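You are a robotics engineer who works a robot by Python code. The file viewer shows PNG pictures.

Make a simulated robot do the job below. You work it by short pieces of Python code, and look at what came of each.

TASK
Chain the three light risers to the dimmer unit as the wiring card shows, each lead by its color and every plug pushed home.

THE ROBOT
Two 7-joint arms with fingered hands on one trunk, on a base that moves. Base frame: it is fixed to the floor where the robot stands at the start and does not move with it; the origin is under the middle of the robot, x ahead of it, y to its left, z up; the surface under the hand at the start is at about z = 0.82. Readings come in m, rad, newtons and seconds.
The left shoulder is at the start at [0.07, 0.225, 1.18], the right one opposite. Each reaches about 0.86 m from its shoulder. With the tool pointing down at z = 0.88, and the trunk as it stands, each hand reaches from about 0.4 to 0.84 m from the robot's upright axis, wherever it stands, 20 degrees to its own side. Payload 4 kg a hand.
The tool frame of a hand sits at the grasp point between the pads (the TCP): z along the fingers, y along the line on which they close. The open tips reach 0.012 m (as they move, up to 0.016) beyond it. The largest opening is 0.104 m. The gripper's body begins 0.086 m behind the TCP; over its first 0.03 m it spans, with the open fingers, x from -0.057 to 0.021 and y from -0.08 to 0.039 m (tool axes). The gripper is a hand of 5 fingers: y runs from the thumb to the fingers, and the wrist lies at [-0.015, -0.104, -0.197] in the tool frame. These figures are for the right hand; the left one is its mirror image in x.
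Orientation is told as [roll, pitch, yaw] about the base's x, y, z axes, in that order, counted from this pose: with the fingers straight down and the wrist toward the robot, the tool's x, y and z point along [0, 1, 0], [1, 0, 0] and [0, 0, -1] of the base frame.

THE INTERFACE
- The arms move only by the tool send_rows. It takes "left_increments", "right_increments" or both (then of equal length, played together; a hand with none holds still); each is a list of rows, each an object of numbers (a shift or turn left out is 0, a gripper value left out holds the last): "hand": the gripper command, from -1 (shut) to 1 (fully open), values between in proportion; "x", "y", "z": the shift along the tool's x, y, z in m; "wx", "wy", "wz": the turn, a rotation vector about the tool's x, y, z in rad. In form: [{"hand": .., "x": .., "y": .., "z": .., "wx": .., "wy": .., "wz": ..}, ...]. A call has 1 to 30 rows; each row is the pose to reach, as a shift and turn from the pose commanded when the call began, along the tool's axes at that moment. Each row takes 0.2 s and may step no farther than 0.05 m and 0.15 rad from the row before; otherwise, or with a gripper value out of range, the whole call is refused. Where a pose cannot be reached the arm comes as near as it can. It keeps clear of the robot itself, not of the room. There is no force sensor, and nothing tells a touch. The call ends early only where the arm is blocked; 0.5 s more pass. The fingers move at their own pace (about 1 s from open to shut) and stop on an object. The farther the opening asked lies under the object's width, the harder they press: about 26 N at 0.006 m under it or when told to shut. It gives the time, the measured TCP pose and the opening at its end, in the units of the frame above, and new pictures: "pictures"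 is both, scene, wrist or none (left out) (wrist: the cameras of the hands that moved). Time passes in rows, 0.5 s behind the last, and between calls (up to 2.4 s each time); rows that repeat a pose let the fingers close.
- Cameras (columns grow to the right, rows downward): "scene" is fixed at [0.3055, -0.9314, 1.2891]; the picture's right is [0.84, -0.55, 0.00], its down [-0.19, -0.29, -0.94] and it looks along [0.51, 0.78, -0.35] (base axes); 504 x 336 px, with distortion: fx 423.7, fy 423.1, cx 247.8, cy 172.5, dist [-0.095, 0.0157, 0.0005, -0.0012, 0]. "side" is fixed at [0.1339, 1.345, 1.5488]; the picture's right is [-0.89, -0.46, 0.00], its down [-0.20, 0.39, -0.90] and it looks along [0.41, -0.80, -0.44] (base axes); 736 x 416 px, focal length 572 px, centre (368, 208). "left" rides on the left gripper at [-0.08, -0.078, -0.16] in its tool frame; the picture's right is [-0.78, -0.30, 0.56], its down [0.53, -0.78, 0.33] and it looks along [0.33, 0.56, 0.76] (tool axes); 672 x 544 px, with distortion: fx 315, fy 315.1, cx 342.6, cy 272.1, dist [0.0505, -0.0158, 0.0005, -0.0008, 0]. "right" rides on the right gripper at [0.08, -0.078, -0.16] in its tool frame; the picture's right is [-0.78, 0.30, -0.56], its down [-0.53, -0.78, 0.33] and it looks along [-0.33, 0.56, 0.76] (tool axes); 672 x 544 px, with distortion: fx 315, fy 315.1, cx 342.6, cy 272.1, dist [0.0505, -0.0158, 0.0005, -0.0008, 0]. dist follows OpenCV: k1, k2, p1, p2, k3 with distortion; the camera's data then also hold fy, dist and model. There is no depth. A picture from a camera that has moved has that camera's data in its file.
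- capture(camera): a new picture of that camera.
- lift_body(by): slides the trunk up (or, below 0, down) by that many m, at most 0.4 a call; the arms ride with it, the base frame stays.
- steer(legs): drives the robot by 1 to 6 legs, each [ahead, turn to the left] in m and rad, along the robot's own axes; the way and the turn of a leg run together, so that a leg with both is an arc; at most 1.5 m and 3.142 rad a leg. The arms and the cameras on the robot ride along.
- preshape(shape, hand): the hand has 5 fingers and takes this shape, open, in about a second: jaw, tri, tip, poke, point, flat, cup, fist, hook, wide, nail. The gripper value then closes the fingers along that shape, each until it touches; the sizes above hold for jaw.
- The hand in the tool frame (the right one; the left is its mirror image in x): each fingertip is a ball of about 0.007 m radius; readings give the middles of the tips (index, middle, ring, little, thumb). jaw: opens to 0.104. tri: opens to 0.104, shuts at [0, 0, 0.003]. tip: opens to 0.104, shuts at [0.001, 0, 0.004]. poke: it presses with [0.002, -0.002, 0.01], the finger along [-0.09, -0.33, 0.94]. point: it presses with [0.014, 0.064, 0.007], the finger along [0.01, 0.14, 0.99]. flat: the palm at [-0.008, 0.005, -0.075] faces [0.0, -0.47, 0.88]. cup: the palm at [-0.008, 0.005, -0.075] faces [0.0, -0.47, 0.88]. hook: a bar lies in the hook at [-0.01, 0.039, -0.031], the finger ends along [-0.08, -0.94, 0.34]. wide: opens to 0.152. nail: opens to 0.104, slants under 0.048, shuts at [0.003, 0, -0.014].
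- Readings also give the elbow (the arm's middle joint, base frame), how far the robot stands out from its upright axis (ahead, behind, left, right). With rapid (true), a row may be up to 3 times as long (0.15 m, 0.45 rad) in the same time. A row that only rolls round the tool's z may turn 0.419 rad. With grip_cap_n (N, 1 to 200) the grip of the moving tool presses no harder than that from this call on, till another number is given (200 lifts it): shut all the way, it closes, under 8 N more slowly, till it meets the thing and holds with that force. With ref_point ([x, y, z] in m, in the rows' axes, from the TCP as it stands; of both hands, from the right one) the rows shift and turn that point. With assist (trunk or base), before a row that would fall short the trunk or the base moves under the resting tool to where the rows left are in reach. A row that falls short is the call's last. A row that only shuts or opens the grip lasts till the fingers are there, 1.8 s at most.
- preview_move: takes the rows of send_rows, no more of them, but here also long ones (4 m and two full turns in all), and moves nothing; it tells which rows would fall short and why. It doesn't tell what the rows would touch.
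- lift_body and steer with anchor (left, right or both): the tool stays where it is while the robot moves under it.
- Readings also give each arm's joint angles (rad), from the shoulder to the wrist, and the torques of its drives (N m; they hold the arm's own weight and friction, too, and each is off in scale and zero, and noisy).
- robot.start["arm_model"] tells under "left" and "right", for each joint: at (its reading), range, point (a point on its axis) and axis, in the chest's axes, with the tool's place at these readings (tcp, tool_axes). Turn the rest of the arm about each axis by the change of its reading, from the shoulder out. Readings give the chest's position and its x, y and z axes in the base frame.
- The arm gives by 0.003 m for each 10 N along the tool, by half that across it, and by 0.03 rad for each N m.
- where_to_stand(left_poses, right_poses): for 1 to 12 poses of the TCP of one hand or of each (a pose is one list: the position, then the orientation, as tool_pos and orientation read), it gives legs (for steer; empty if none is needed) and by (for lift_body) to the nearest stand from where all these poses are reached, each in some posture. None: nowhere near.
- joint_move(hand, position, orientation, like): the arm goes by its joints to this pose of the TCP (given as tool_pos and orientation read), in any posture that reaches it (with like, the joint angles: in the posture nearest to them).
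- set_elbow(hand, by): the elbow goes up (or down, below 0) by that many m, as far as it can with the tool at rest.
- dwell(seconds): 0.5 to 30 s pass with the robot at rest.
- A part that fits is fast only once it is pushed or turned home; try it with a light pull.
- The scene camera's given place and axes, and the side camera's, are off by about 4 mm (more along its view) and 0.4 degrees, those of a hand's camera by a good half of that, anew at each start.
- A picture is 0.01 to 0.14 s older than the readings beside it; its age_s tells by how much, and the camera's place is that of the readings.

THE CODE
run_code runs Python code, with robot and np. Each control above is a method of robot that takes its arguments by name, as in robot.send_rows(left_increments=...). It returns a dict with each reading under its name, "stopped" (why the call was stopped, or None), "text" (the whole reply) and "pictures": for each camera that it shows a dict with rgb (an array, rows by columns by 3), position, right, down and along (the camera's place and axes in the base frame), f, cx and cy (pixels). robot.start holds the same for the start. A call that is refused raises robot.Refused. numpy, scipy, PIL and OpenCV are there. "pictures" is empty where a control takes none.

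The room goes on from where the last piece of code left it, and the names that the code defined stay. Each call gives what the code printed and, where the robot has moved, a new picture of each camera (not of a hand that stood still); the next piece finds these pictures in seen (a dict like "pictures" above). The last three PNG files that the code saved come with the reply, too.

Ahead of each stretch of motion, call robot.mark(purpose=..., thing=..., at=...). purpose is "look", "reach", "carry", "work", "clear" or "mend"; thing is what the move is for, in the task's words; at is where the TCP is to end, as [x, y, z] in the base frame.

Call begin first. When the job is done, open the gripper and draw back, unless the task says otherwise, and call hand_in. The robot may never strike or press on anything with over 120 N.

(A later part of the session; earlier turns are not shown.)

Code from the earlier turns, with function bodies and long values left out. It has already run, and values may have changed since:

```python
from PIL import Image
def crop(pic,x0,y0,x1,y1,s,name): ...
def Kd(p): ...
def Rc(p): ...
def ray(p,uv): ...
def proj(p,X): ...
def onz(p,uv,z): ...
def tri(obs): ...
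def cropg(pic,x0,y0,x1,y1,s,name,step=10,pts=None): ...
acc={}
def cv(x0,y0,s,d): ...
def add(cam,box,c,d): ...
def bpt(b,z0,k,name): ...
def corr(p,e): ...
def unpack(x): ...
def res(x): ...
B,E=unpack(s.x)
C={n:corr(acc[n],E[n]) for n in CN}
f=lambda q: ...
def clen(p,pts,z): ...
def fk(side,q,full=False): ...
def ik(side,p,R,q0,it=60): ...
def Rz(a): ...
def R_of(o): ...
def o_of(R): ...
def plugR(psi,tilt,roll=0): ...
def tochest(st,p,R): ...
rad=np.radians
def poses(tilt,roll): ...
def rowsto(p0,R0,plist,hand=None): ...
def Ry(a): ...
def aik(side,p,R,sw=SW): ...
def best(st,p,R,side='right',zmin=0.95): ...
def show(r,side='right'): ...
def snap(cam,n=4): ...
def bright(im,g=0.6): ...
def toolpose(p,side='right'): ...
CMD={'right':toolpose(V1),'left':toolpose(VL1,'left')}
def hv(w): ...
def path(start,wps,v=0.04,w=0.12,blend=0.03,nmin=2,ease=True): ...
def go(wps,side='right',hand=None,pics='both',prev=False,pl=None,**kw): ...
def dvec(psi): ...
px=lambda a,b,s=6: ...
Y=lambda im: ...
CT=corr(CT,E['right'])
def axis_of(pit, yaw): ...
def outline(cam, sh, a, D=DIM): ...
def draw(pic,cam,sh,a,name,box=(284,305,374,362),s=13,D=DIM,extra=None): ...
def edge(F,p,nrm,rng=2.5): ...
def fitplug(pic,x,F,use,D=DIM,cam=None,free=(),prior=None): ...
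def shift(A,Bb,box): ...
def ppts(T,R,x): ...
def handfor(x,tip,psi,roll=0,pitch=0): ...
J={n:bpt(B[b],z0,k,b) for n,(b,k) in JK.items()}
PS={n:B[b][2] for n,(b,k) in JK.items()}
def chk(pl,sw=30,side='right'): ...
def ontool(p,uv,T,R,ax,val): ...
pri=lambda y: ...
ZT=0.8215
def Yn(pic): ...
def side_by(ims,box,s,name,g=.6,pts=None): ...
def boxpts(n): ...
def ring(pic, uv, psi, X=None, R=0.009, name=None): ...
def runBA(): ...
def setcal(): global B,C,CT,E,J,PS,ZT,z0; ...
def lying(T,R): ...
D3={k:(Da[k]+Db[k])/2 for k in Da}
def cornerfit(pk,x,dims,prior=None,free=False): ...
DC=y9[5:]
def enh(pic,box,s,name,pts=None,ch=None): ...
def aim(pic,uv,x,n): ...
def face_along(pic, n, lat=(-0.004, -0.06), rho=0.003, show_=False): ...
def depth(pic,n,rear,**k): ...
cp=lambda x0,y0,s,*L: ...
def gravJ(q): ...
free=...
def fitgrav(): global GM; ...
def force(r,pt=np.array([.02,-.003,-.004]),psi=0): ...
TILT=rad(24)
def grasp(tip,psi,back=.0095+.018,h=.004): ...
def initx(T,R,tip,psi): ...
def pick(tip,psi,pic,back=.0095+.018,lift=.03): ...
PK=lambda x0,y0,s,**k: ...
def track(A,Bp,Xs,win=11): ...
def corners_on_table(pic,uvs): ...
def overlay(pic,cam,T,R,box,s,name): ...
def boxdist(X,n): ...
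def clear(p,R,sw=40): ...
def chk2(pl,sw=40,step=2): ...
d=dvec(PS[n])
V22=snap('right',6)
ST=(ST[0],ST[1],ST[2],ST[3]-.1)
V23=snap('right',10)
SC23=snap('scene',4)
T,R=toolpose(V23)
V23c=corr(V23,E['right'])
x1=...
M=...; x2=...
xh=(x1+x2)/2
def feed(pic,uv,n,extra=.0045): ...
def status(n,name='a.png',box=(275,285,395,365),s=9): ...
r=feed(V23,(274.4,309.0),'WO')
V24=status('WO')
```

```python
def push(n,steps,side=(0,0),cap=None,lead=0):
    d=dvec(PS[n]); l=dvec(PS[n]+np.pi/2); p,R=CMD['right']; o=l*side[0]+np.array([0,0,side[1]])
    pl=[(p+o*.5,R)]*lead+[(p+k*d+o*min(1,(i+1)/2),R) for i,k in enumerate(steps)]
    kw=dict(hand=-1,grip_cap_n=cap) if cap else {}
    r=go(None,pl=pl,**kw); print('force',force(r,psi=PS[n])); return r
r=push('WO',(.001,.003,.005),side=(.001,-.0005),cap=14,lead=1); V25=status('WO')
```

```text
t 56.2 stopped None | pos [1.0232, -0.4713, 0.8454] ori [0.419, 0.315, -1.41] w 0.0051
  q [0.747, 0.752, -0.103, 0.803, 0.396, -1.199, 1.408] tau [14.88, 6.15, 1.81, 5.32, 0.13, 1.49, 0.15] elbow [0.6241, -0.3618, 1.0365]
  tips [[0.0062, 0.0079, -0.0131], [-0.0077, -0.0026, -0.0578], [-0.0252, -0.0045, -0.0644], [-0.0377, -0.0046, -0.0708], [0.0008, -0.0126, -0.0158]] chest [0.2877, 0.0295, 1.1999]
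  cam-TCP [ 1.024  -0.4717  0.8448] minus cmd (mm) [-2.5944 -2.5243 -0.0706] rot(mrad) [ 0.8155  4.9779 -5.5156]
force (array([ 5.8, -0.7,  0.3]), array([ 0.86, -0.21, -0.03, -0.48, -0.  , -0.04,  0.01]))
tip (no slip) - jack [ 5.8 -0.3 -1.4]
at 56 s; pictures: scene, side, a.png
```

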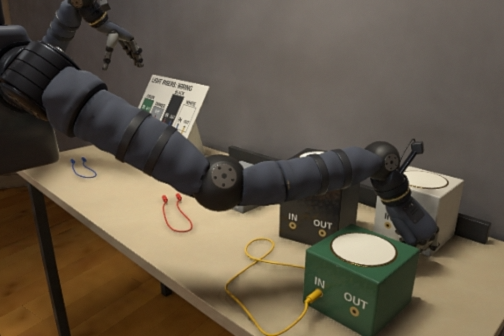

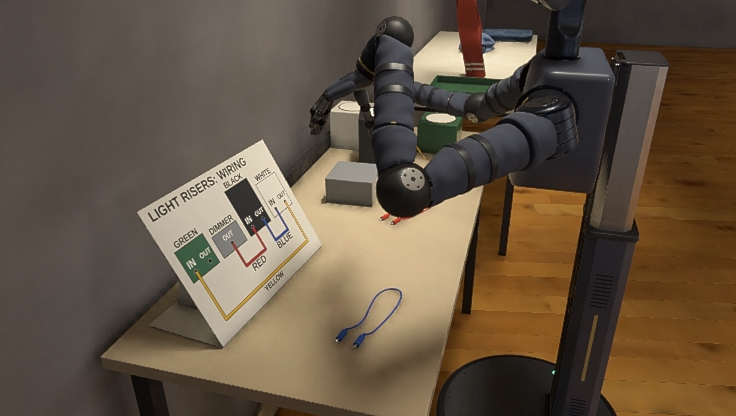

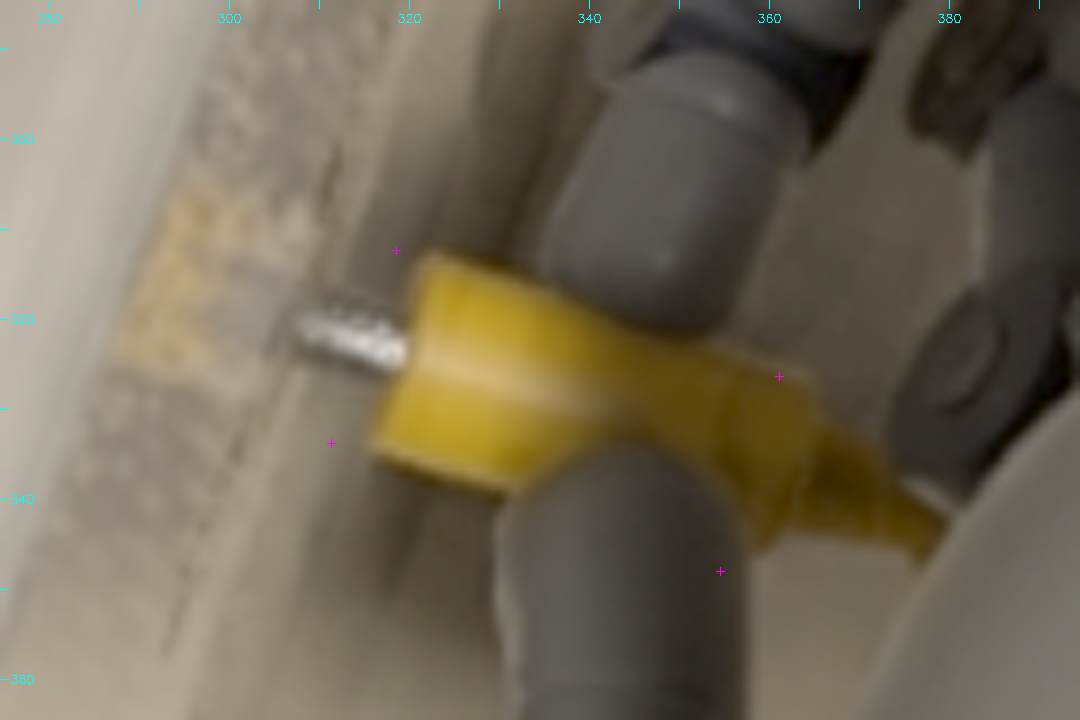

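```python
V25=snap('right',12)
enh(V24,(285,295,330,345),16,'a.png'); enh(V25,(290,295,335,345),16,'b.png')
a=np.hstack([np.array(Image.open('a.png')),np.array(Image.open('b.png'))]); Image.fromarray(a).save('a.png')
cropg(bright(V25['rgb'],.5),292,302,376,357,14,'b.png')
cropg(V25['rgb'],180,140,380,544,3,'c.png',pts=proj(corr(V25,E['right']),np.vstack([boxpts('W')[[0,1,4,5]],J['WO'],J['WI']])))
```

```text
at 56 s; pictures: a.png, b.png, c.png
```

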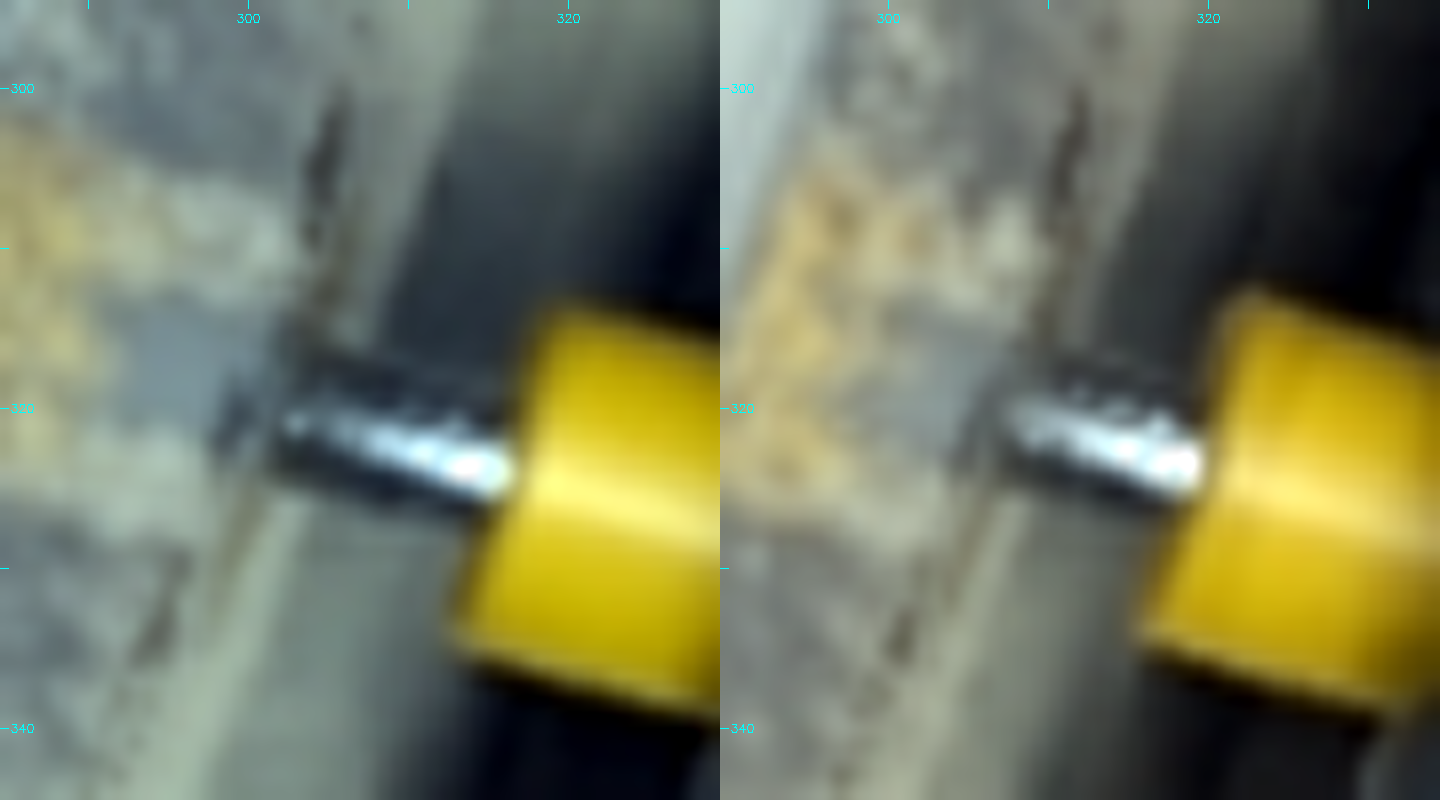

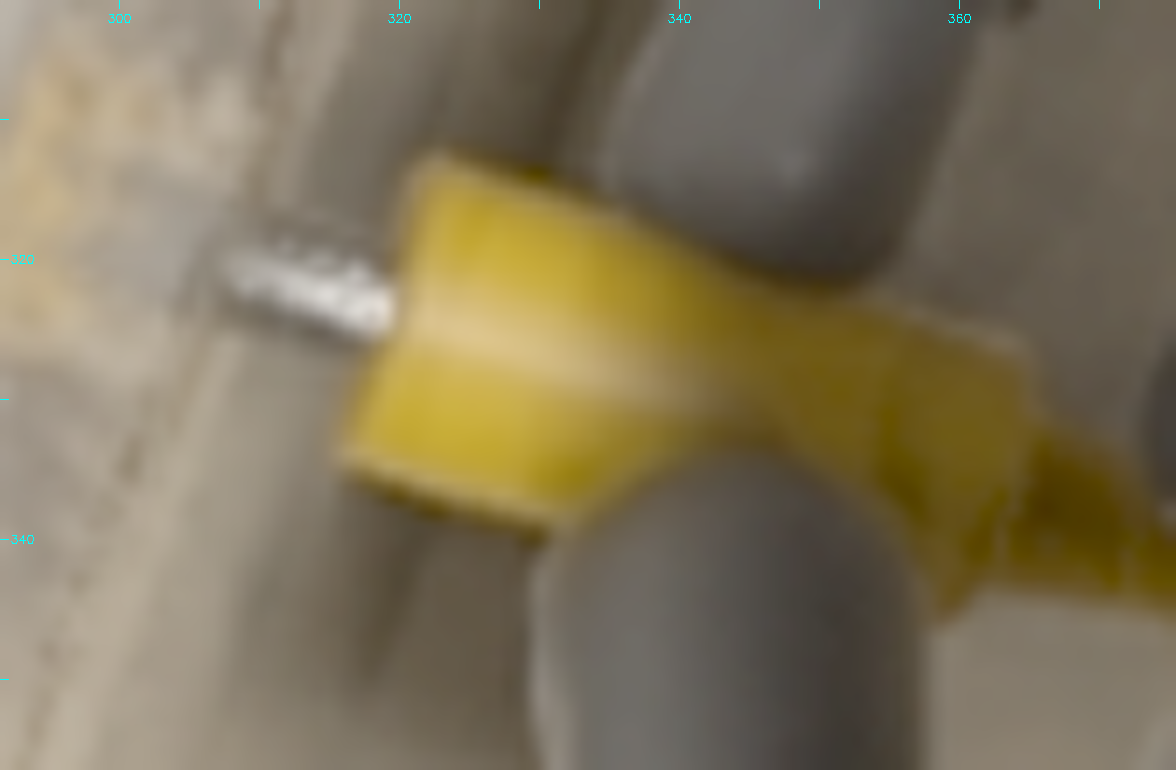

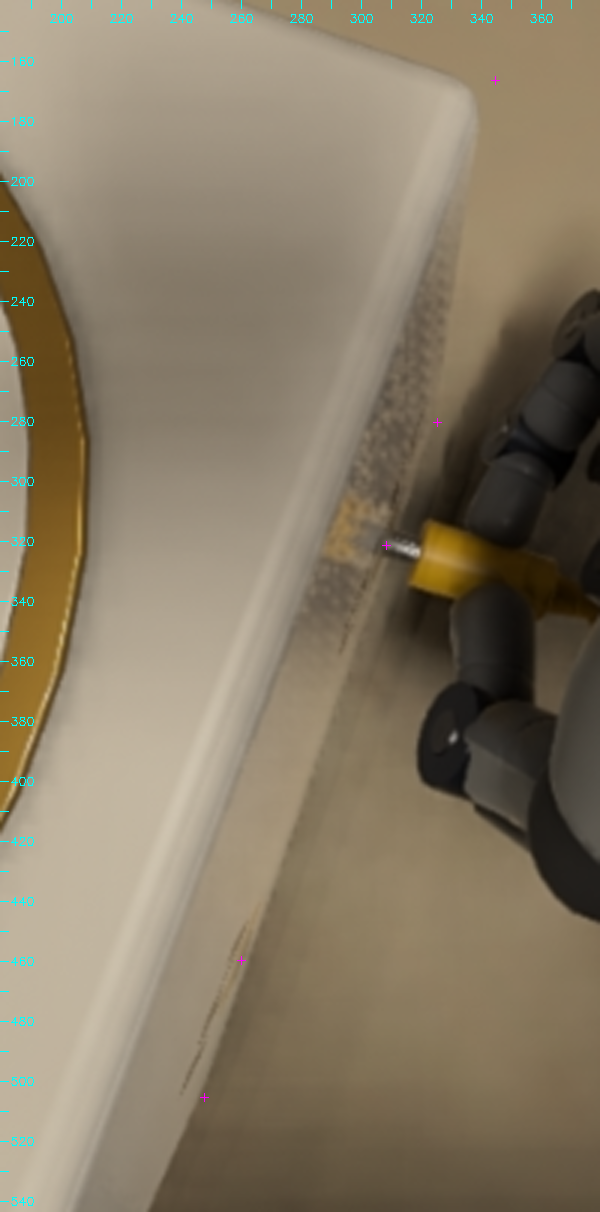

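```python
r=push('WO',(.002,.004,.006,.008),side=(.0005,.0005),cap=200,lead=1); V26=status('WO')
print('white shift',shift(acc['scene'],r['pictures']['scene'],(440,165,470,215)))
```

```text
t 57.6 stopped None | pos [1.0297, -0.4687, 0.8451] ori [0.419, 0.316, -1.406] w 0.0042
  q [0.789, 0.738, -0.119, 0.75, 0.382, -1.18, 1.396] tau [16.35, 5.29, 1.44, 5.72, 0.2, 2.37, 0.38] elbow [0.6325, -0.3549, 1.0418]
  tips [[0.0037, 0.0085, -0.0122], [-0.0083, -0.0024, -0.0587], [-0.0251, -0.0039, -0.0651], [-0.0374, -0.0044, -0.071], [0.0014, -0.0129, -0.0159]] chest [0.2877, 0.0299, 1.2006]
  cam-TCP [ 1.0293 -0.4698  0.846 ] minus cmd (mm) [-4.9631 -2.7733  0.5607] rot(mrad) [-0.4917  6.03   -1.6136]
force (array([11.4, -3.2, -1.4]), array([ 1.05, -0.1 , -0.32, -0.57,  0.03, -0.07,  0.06]))
tip (no slip) - jack [11.4  0.5 -0.3]
white shift [ 0.0351 -0.0096]
at 58 s; pictures: scene, right, side, a.png
```

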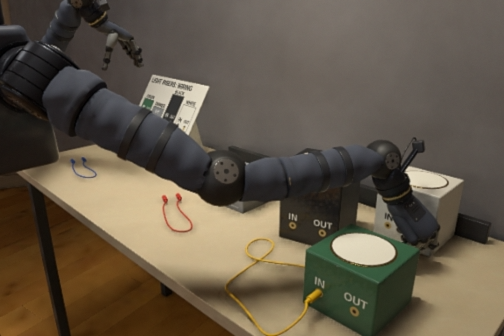

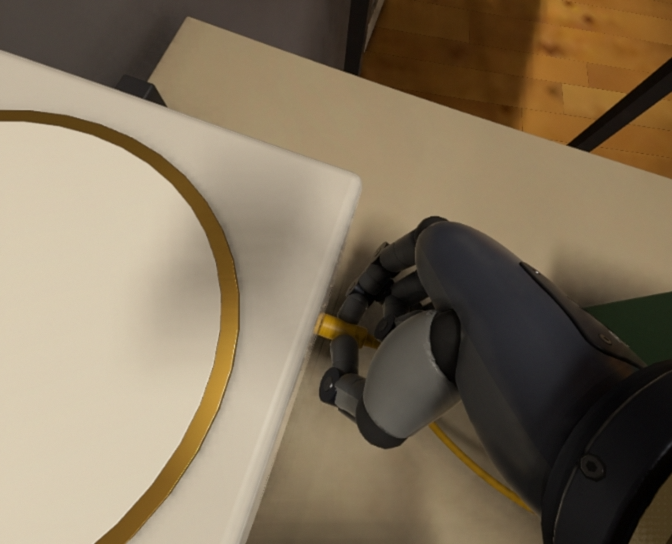

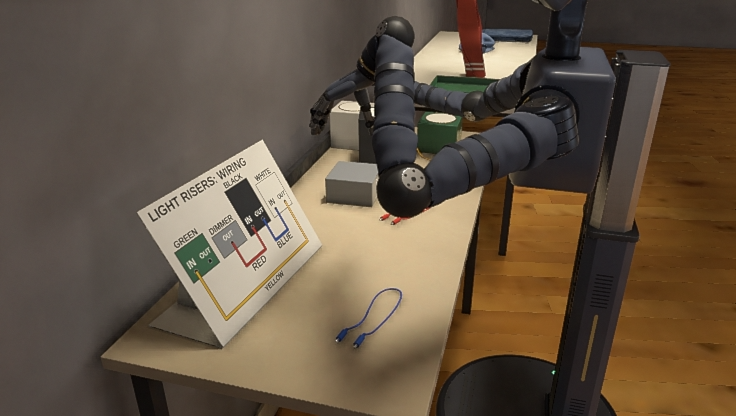

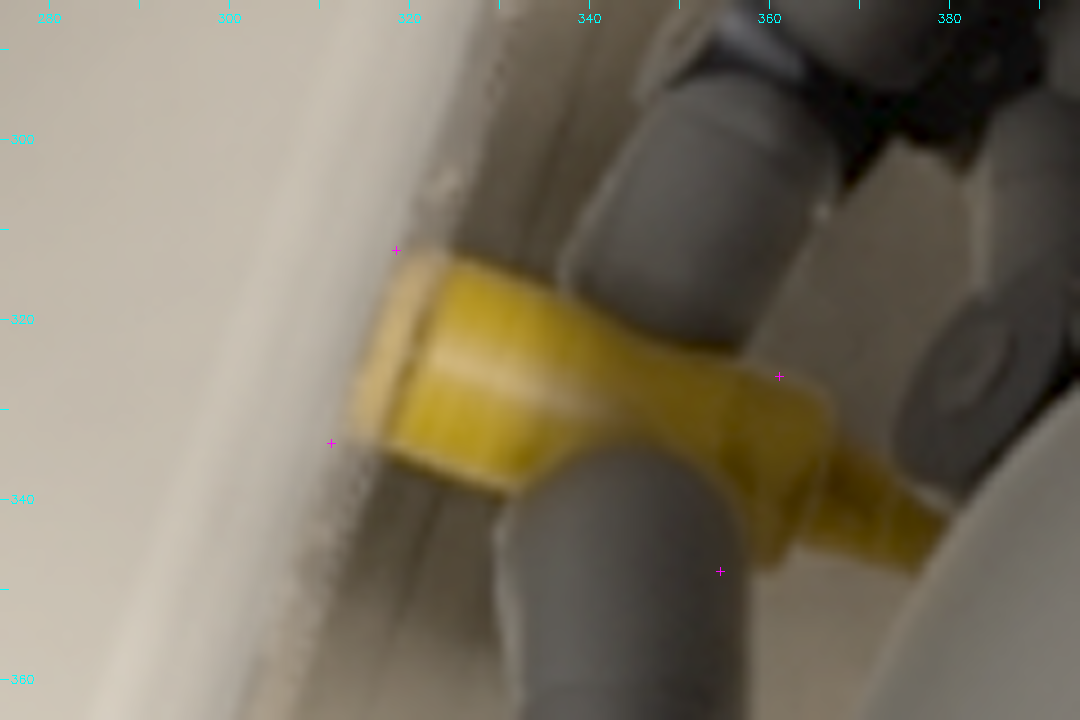

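```python
r=push('WO',(.001,.0022),side=(.0005,0)); V27=status('WO')
r=push('WO',(-.003,-.006,-.009),side=(.0005,0)); V28=status('WO','b.png')
print('white shift',shift(acc['scene'],r['pictures']['scene'],(440,165,470,215)))
```

```text
t 58.1 stopped None | pos [1.0299, -0.4687, 0.8451] ori [0.419, 0.316, -1.406] w 0.0043
  q [0.792, 0.735, -0.12, 0.744, 0.379, -1.178, 1.396] tau [16.69, 4.33, 1.83, 6.1, 0.4, 2.66, 0.45] elbow [0.6308, -0.3509, 1.0433]
  tips [[0.0037, 0.0085, -0.0122], [-0.0083, -0.0024, -0.0587], [-0.0251, -0.0039, -0.0651], [-0.0374, -0.0044, -0.071], [0.0018, -0.0121, -0.0161]] chest [0.2866, 0.0296, 1.1996]
  cam-TCP [ 1.0295 -0.4698  0.8459] minus cmd (mm) [-6.8532 -3.6699  0.4793] rot(mrad) [-1.387   6.1213 -2.3715]
force (array([13.5, -3.2, -1.8]), array([ 0.87, -0.26,  0.14, -0.57,  0.05, -0.1 ,  0.1 ]))
tip (no slip) - jack [11.6  0.5 -0.3]
t 59.0 stopped None | pos [1.0284, -0.4686, 0.8469] ori [0.423, 0.314, -1.406] w 0.004
  q [0.759, 0.745, -0.106, 0.796, 0.387, -1.196, 1.408] tau [13.18, 5.83, 1.62, 4.67, 0.38, 0.43, -0.06] elbow [0.6277, -0.3574, 1.0364]
  tips [[0.0037, 0.0085, -0.0122], [-0.0083, -0.0024, -0.0587], [-0.0251, -0.0039, -0.0651], [-0.0374, -0.0044, -0.071], [0.0034, -0.012, -0.0156]] chest [0.2894, 0.0297, 1.2009]
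  cam-TCP [ 1.0279 -0.467   0.8465] minus cmd (mm) [0.4279 0.3926 1.1503] rot(mrad) [-1.0689  1.5321 -3.8622]
force (array([0.4, 2.7, 0.9]), array([ 0.56,  0.09,  0.23, -0.58,  0.09, -0.03,  0.04]))
tip (no slip) - jack [10.5  3.5  0.4]
white shift [ 0.0076 -0.0274]
at 59 s; pictures: scene, side, a.png, b.png
```

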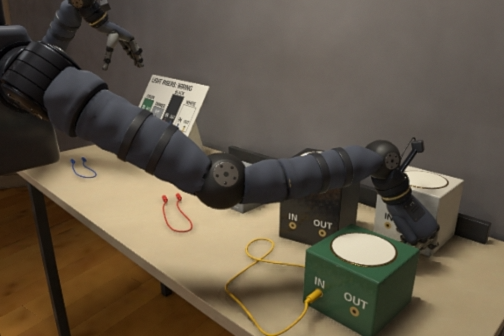

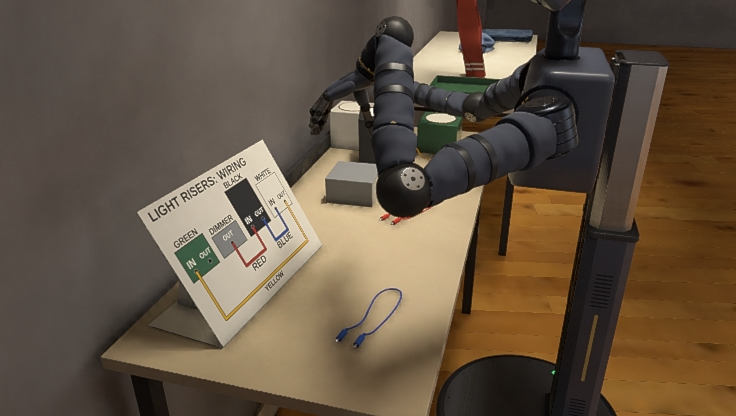

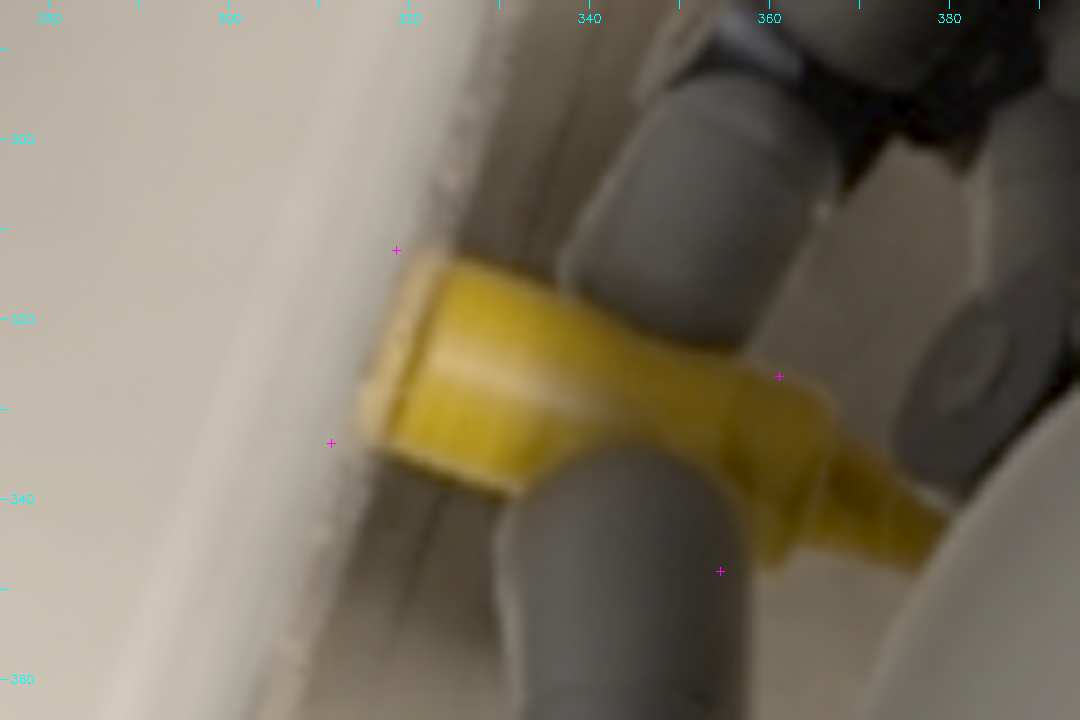

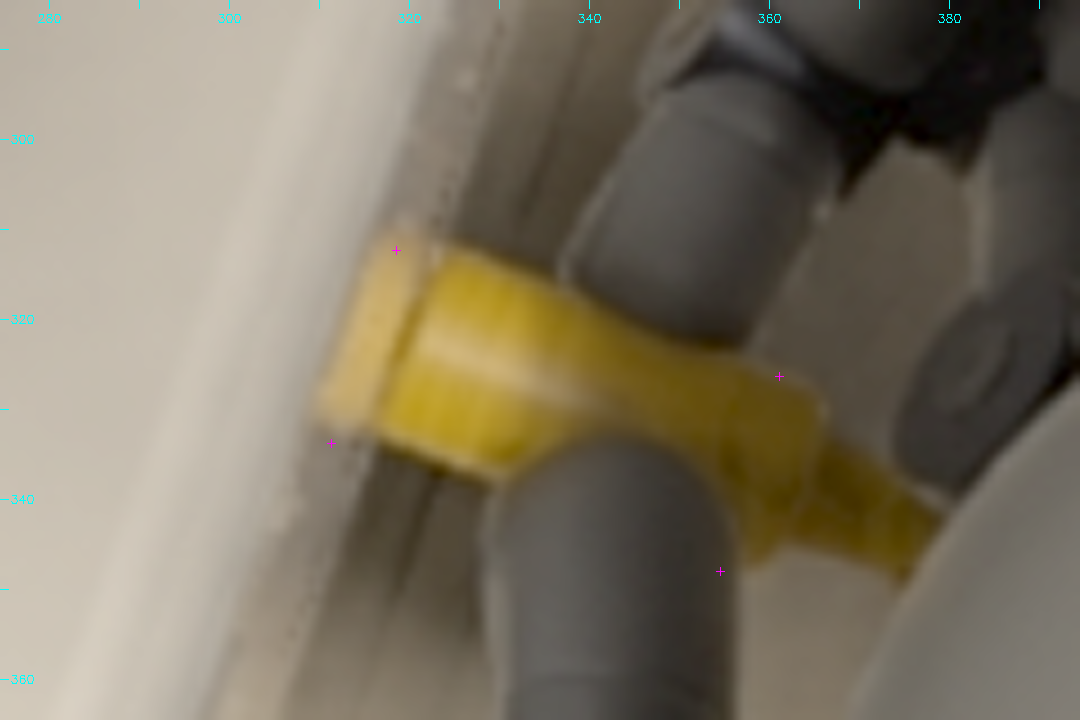

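```python
r=push('WO',(-.0015,-.0028),side=(-.0015,0)); V29=status('WO')
```

```text
t 59.5 stopped None | pos [1.0273, -0.468, 0.8475] ori [0.423, 0.314, -1.401] w 0.0042
  q [0.754, 0.749, -0.103, 0.798, 0.394, -1.196, 1.405] tau [10.15, 8.15, 1.38, 3.57, -0.3, -0.13, -0.15] elbow [0.6254, -0.3592, 1.0387]
  tips [[0.0037, 0.0085, -0.0122], [-0.0083, -0.0024, -0.0587], [-0.0251, -0.0039, -0.0651], [-0.0374, -0.0044, -0.071], [0.004, -0.013, -0.0156]] chest [0.2876, 0.0294, 1.2009]
  cam-TCP [ 1.0268 -0.4668  0.8468] minus cmd (mm) [1.8066 2.7025 1.3698] rot(mrad) [3.0959 1.9391 1.7102]
force (array([-2.9,  0.5, -0.7]), array([-0.38,  0.46,  0.  ,  0.01,  0.07,  0.04, -0.02]))
tip (no slip) - jack [9.5 4.1 0.7]
at 60 s; pictures: scene, side, a.png
```

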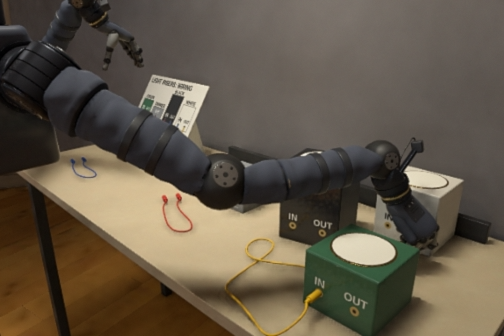

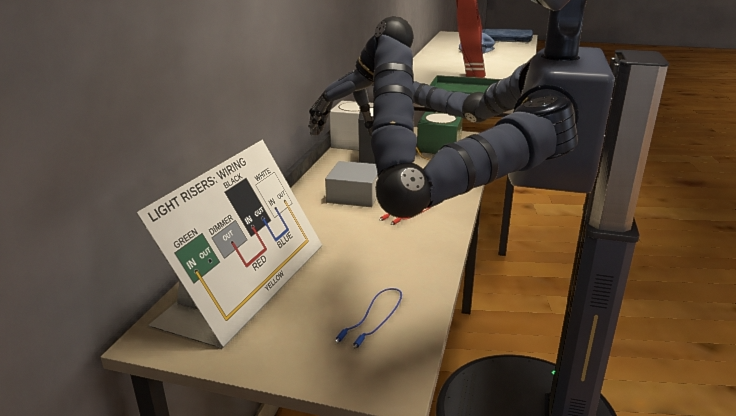

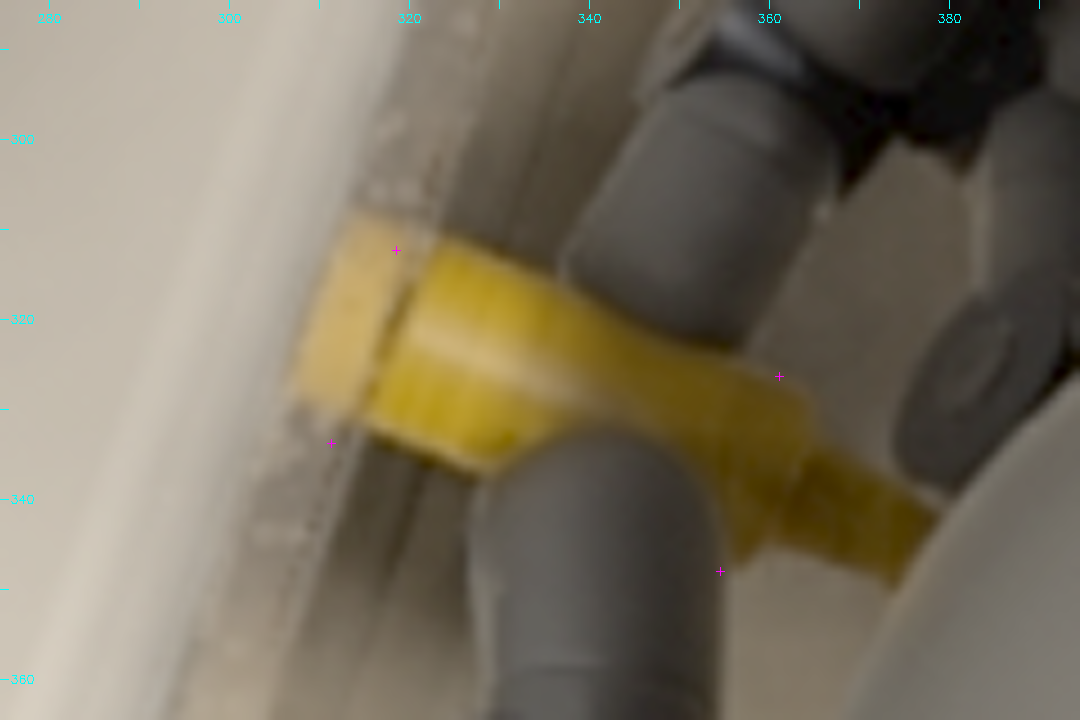

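```python
VL2=snap('left',8); VL2c=corr(VL2,E['left'])
cropg(VL2['rgb'],335,460,510,544,7,'a.png')
tipB1=np.array([.5904,.5927,ZT+.006]); tipB2=np.array([.5514,.5912,ZT+.006])
for nm,q in [('B1',(122,655)),('B2',(303,711))]: print(nm,onz(C['side'],(325+q[0]/10-.5,275+q[1]/10-.5),ZT+.006))
for tip in (tipB1,tipB2):
  for zc in (1.3,1.22):
    for h in (50,58,66,74):
        g_=grasp(tip,rad(89)); a=aik('right',*tochest((.29,.029,rad(h),zc),*g_))
        print(tip[:2],zc,h,None if a is None else (a[0][20].round(2),a[1].max().round(2)))
print(onz(C['side'],(262,140),1.05),[ (onz(C['side'],(137,212),z),onz(C['scene'],(153,75),z)) for z in (1.03,1.06,1.09)])
print(tri([(C['side'],np.array([262.,139.5])),(C['scene'],np.array([210.,86.]))]))
```

```text
B1 [0.5919 0.5932 0.8268]
B2 [0.5527 0.5918 0.8268]
[0.5904 0.5927] 1.3 50 (array([ 0.77, -0.36, -1.19,  0.58, -0.18, -1.2 ,  2.24]), np.float64(0.06))
[0.5904 0.5927] 1.3 58 (array([ 0.72, -0.15, -1.13,  0.86, -0.18, -1.34,  2.25]), np.float64(0.3))
[0.5904 0.5927] 1.3 66 (array([ 0.65,  0.03, -1.05,  1.06, -0.19, -1.44,  2.27]), np.float64(0.5))
[0.5904 0.5927] 1.3 74 (array([ 0.57,  0.18, -0.94,  1.23, -0.2 , -1.51,  2.28]), np.float64(0.52))
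[0.5904 0.5927] 1.22 50 (array([ 0.81, -0.26, -1.15,  0.94, -0.12, -1.46,  2.13]), np.float64(0.19))
[0.5904 0.5927] 1.22 58 (array([ 0.76, -0.08, -1.09,  1.14, -0.13, -1.57,  2.15]), np.float64(0.39))
[0.5904 0.5927] 1.22 66 (array([ 0.7 ,  0.08, -1.  ,  1.31, -0.14, -1.65,  2.16]), np.float64(0.41))
[0.5904 0.5927] 1.22 74 (array([ 0.61,  0.23, -0.9 ,  1.46, -0.15, -1.71,  2.18]), np.float64(0.39))
[0.5514 0.5912] 1.3 50 (array([ 0.76, -0.42, -1.25,  0.56, -0.17, -1.24,  2.3 ]), np.float64(-0.01))
[0.5514 0.5912] 1.3 58 (array([ 0.71, -0.21, -1.18,  0.84, -0.18, -1.38,  2.31]), np.float64(0.23))
[0.5514 0.5912] 1.3 66 (array([ 0.66, -0.03, -1.11,  1.04, -0.18, -1.48,  2.32]), np.float64(0.43))
[0.5514 0.5912] 1.3 74 (array([ 0.59,  0.13, -1.02,  1.22, -0.19, -1.56,  2.34]), np.float64(0.47))
[0.5514 0.5912] 1.22 50 (array([ 0.8 , -0.31, -1.2 ,  0.93, -0.12, -1.51,  2.18]), np.float64(0.12))
[0.5514 0.5912] 1.22 58 (array([ 0.76, -0.14, -1.14,  1.12, -0.13, -1.61,  2.2 ]), np.float64(0.32))
[0.5514 0.5912] 1.22 66 (array([ 0.71,  0.02, -1.07,  1.29, -0.14, -1.7 ,  2.22]), np.float64(0.36))
[0.5514 0.5912] 1.22 74 (array([ 0.64,  0.17, -0.97,  1.45, -0.15, -1.77,  2.24]), np.float64(0.34))
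[1.0213 0.2239 1.05  ] [(array([1.0224, 0.6434, 1.03  ]), array([1.0832, 1.1236, 1.03  ])), (array([0.971, 0.684, 1.06 ]), array([0.9943, 0.8884, 1.06  ])), (array([0.9197, 0.7246, 1.09  ]), array([0.9054, 0.6532, 1.09  ]))]
(array([0.9631, 0.2975, 1.0848]), [array([-0.1, -0.3]), array([-0.1,  0.2])])
at 60 s; pictures: a.png
```

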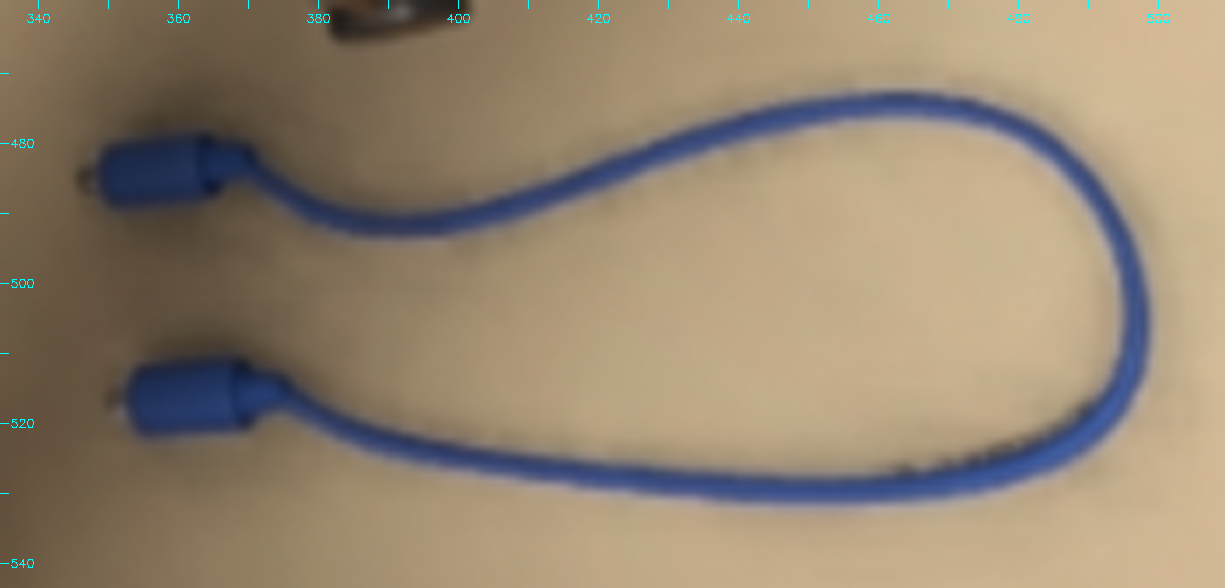

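```python
def release(n,w=.026,up=.022,back=.014,roll=0,ease=.002):
    d=dvec(PS[n]); l=dvec(PS[n]+np.pi/2); p,R=CMD['right']; p=p+ease*d; u=np.array([0,0,1.])*np.cos(roll)-l*np.sin(roll)
    pl=[(p,R),(p,R),(p,R),(p-.1*back*d+.3*up*u,R),(p-.5*back*d+.75*up*u,R),(p-back*d+up*u,R)]
    return go(None,pl=pl,hand=[None]+[hv(w)]*5)
robot.mark(purpose='clear',thing='yellow lead plug in white OUT',at=[1.01,-0.475,0.967])
r=release('WO',roll=rad(12))
V30=snap('right',6)
r=robot.lift_body(by=0.1); show(r)
CMD['right']=(CMD['right'][0]+[0,0,.1],CMD['right'][1]); ST=(ST[0],ST[1],ST[2],ST[3]+.1)
V31=snap('right',6); T,R=toolpose(V31); print((T-CMD['right'][0])*1000)
cropg(bright(V30['rgb'],.7),270,285,390,365,9,'a.png')
p,R=CMD['right']
wps=[(np.array([0.94,-0.47,0.972]),plugR(rad(11),TILT,rad(22))),(np.array([0.85,-0.43,0.972]),plugR(rad(13),TILT,rad(25))),(np.array([0.775,-0.33,0.96]),plugR(rad(25),TILT,rad(22))),
     (np.array([0.77,-0.1,0.95]),plugR(rad(38),TILT,rad(12))),(np.array([0.825,0.135,0.95]),plugR(rad(42),TILT,rad(5)))]
pl=go(wps,prev=True,blend=.05,v=.045); chk2(pl)
```

```text
t 61.9 stopped None | pos [1.0138, -0.4761, 0.8688] ori [0.423, 0.318, -1.407] w 0.0263
  q [0.7, 0.791, -0.068, 0.918, 0.421, -1.276, 1.417] tau [12.13, 8.04, 1.89, 3.98, -0.1, 0.44, -0.16] elbow [0.6123, -0.3695, 1.0342]
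  tips [[0.0016, 0.0209, -0.0126], [-0.0091, -0.0048, -0.0469], [-0.0247, -0.0071, -0.0549], [-0.0364, -0.0078, -0.0623], [0.0019, -0.0203, -0.0146]] chest [0.2871, 0.0291, 1.2009]
  cam-TCP [ 1.0143 -0.4755  0.8682] minus cmd (mm) [0.1579 0.8011 1.2976] rot(mrad) [ 0.5821  1.4144 -3.5751]
t 63.7 stopped None | pos [1.0138, -0.4741, 0.9681] ori [0.421, 0.318, -1.405] w 0.0263
  q [0.702, 0.796, -0.082, 0.913, 0.429, -1.272, 1.421] tau [11.89, 8.69, 2.31, 4.36, -0.2, 0.35, 0.01] elbow [0.6145, -0.3701, 1.1359]
  tips [[0.0016, 0.0209, -0.0126], [-0.0091, -0.0048, -0.0469], [-0.0247, -0.0071, -0.0549], [-0.0364, -0.0078, -0.0623], [0.0019, -0.0203, -0.0146]] chest [0.288, 0.0304, 1.3004]
[-0.2668  0.9198 -0.4369]
20 rows
every row is in reach
right fingertips at the last pose, as now bent (base frame): [[0.835, 0.117, 0.963], [0.802, 0.117, 0.992], [0.787, 0.108, 0.993], [0.776, 0.099, 0.995], [0.807, 0.147, 0.969]]
[ 1.    -0.475  0.968] {'W': (41, 0)} (np.float64(0.71), array([ 0.64,  0.82, -0.06,  0.99,  0.47, -1.29,  1.44]))
[ 0.93  -0.463  0.972] {} (np.float64(0.55), array([ 0.3 ,  0.83,  0.22,  1.35,  0.55, -1.45,  1.45]))
[ 0.855 -0.426  0.971] {'G': (38, 1)} (np.float64(0.43), array([ 0.  ,  0.75,  0.45,  1.7 ,  0.59, -1.58,  1.49]))
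[ 0.8   -0.363  0.964] {} (np.float64(0.39), array([-0.18,  0.64,  0.5 ,  1.99,  0.56, -1.62,  1.46]))
[ 0.774 -0.286  0.958] {} (np.float64(0.32), array([-0.23,  0.58,  0.35,  2.19,  0.45, -1.64,  1.53]))
[ 0.772 -0.201  0.954] {'K': (35, 2)} (np.float64(0.23), array([-0.14,  0.6 ,  0.02,  2.28,  0.27, -1.67,  1.7 ]))
[ 0.772 -0.116  0.951] {} (np.float64(0.23), array([ 0.07,  0.6 , -0.38,  2.28,  0.12, -1.75,  1.87]))
[ 0.786 -0.032  0.95 ] {} (np.float64(0.16), array([ 0.35,  0.51, -0.73,  2.15,  0.04, -1.85,  2.02]))
[0.805 0.051 0.95 ] {} (np.float64(0.12), array([ 0.55,  0.33, -0.94,  1.94,  0.  , -1.89,  2.1 ]))
[0.822 0.121 0.95 ] {} (np.float64(0.14), array([ 0.67,  0.15, -1.04,  1.71, -0.03, -1.87,  2.13]))
[0.825 0.135 0.95 ] {} (np.float64(0.15), array([ 0.69,  0.12, -1.06,  1.66, -0.03, -1.86,  2.14]))
at 64 s; pictures: scene, right, left, side, a.png
```

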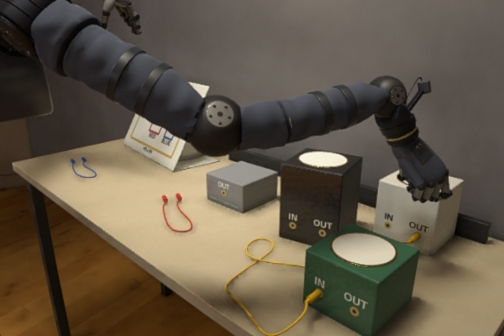

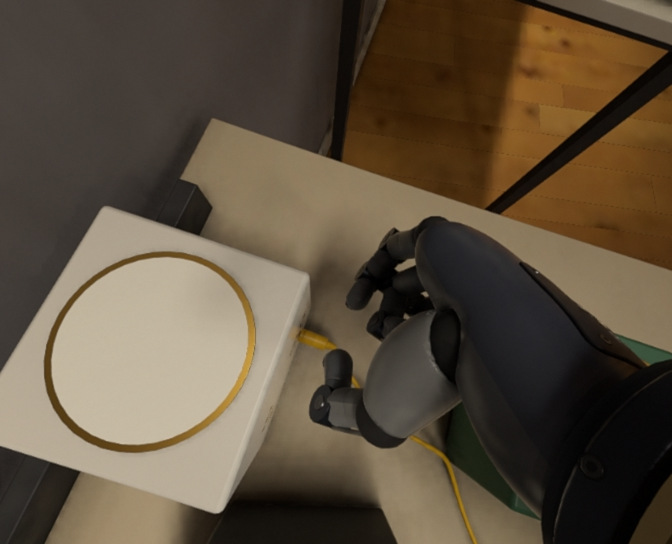

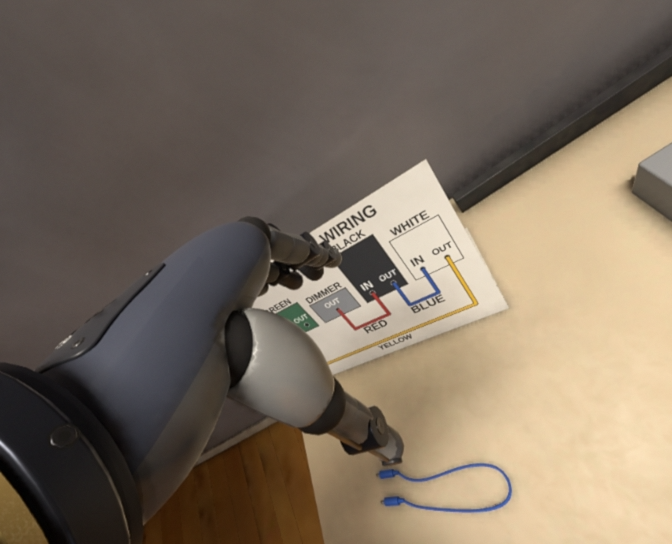

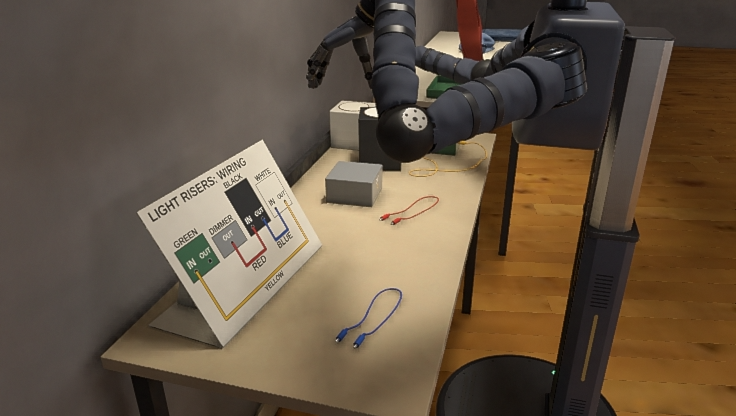

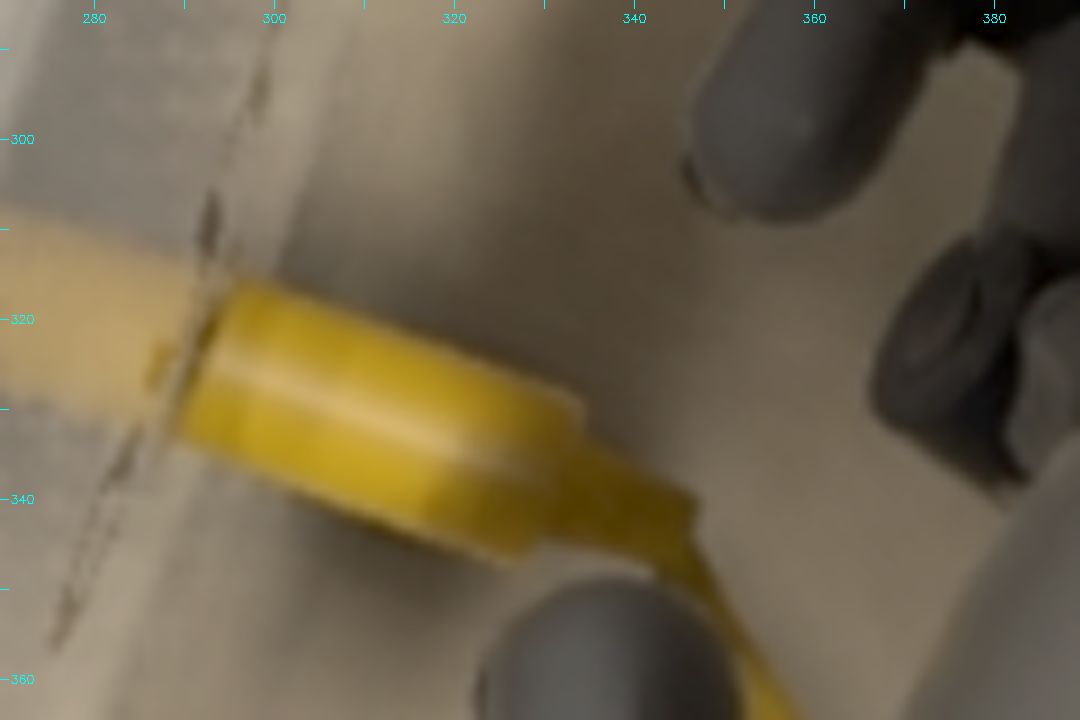

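```python
wps=[(np.array([0.94,-0.47,0.972]),plugR(rad(11),TILT,rad(22))),(np.array([0.85,-0.43,0.972]),plugR(rad(13),TILT,rad(25))),(np.array([0.77,-0.33,0.96]),plugR(rad(27),TILT,rad(22))),
     (np.array([0.765,-0.1,0.945]),plugR(rad(44),TILT,rad(12))),(np.array([0.815,0.135,0.94]),plugR(rad(46),TILT,rad(3)))]
tipB2=np.array([.5527,.5918,ZT+.006]); gp,Rg=grasp(tipB2,rad(89))
robot.mark(purpose='reach',thing='blue lead plug',at=[float(a) for a in gp])
r=go(wps,blend=.05,v=.045,hand=hv(.020)); free.append((np.array(r['right_joint angles']),np.array(r['right_joint torques'])))
V32=snap('right',5)
r=robot.steer(legs=[[0,rad(52)]]); show(r); print(r['robot x, y, heading'],r['left_tool_pos'])
def resync():
    global ST
    V=snap('right',5); CMD['right']=toolpose(V); return V
V33=resync(); h=r['robot x, y, heading']; ST=(h[0]-.002,h[1],h[2],1.3003); print(CMD['right'][0],o_of(CMD['right'][1]))
```

```text
t 68.1 stopped None | pos [0.8141, 0.1357, 0.9411] ori [0.416, 0.052, -0.763] w 0.0196
  q [0.452, -0.012, -0.833, 1.698, -0.354, -1.775, 1.824] tau [9.67, -3.28, 1.33, 4.63, -0.46, 0.35, -0.11] elbow [0.5529, -0.1255, 1.0098]
  tips [[0.0034, 0.0168, -0.0144], [-0.0091, -0.0048, -0.0469], [-0.0247, -0.0071, -0.0549], [-0.0366, -0.0077, -0.0624], [0.0025, -0.0177, -0.0145]] chest [0.2878, 0.0304, 1.3002]
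  cam-TCP [0.8147 0.1365 0.9407] minus cmd (mm) [-0.3052  1.4688  0.6619] rot(mrad) [-0.4627  2.7377  2.8525]
t 71.2 stopped None | pos [0.5128, 0.5163, 0.9397] ori [0.418, 0.053, 0.175] w 0.0196
  q [0.45, -0.01, -0.829, 1.698, -0.354, -1.772, 1.824] tau [10.31, -3.88, 1.0, 4.34, -0.51, 0.3, -0.04] elbow [0.569, 0.147, 1.0101]
  tips [[0.0034, 0.0168, -0.0144], [-0.0091, -0.0048, -0.0469], [-0.0247, -0.0071, -0.0549], [-0.0366, -0.0077, -0.0624], [0.0025, -0.0177, -0.0145]] chest [0.2887, 0.0296, 1.3002]
[0.2909, 0.0266, 1.144] [0.2687, 0.5503, 1.2634]
[0.5129 0.5161 0.94  ] [0.4154 0.0535 0.1744]
at 71 s; pictures: scene, right, left, side
```

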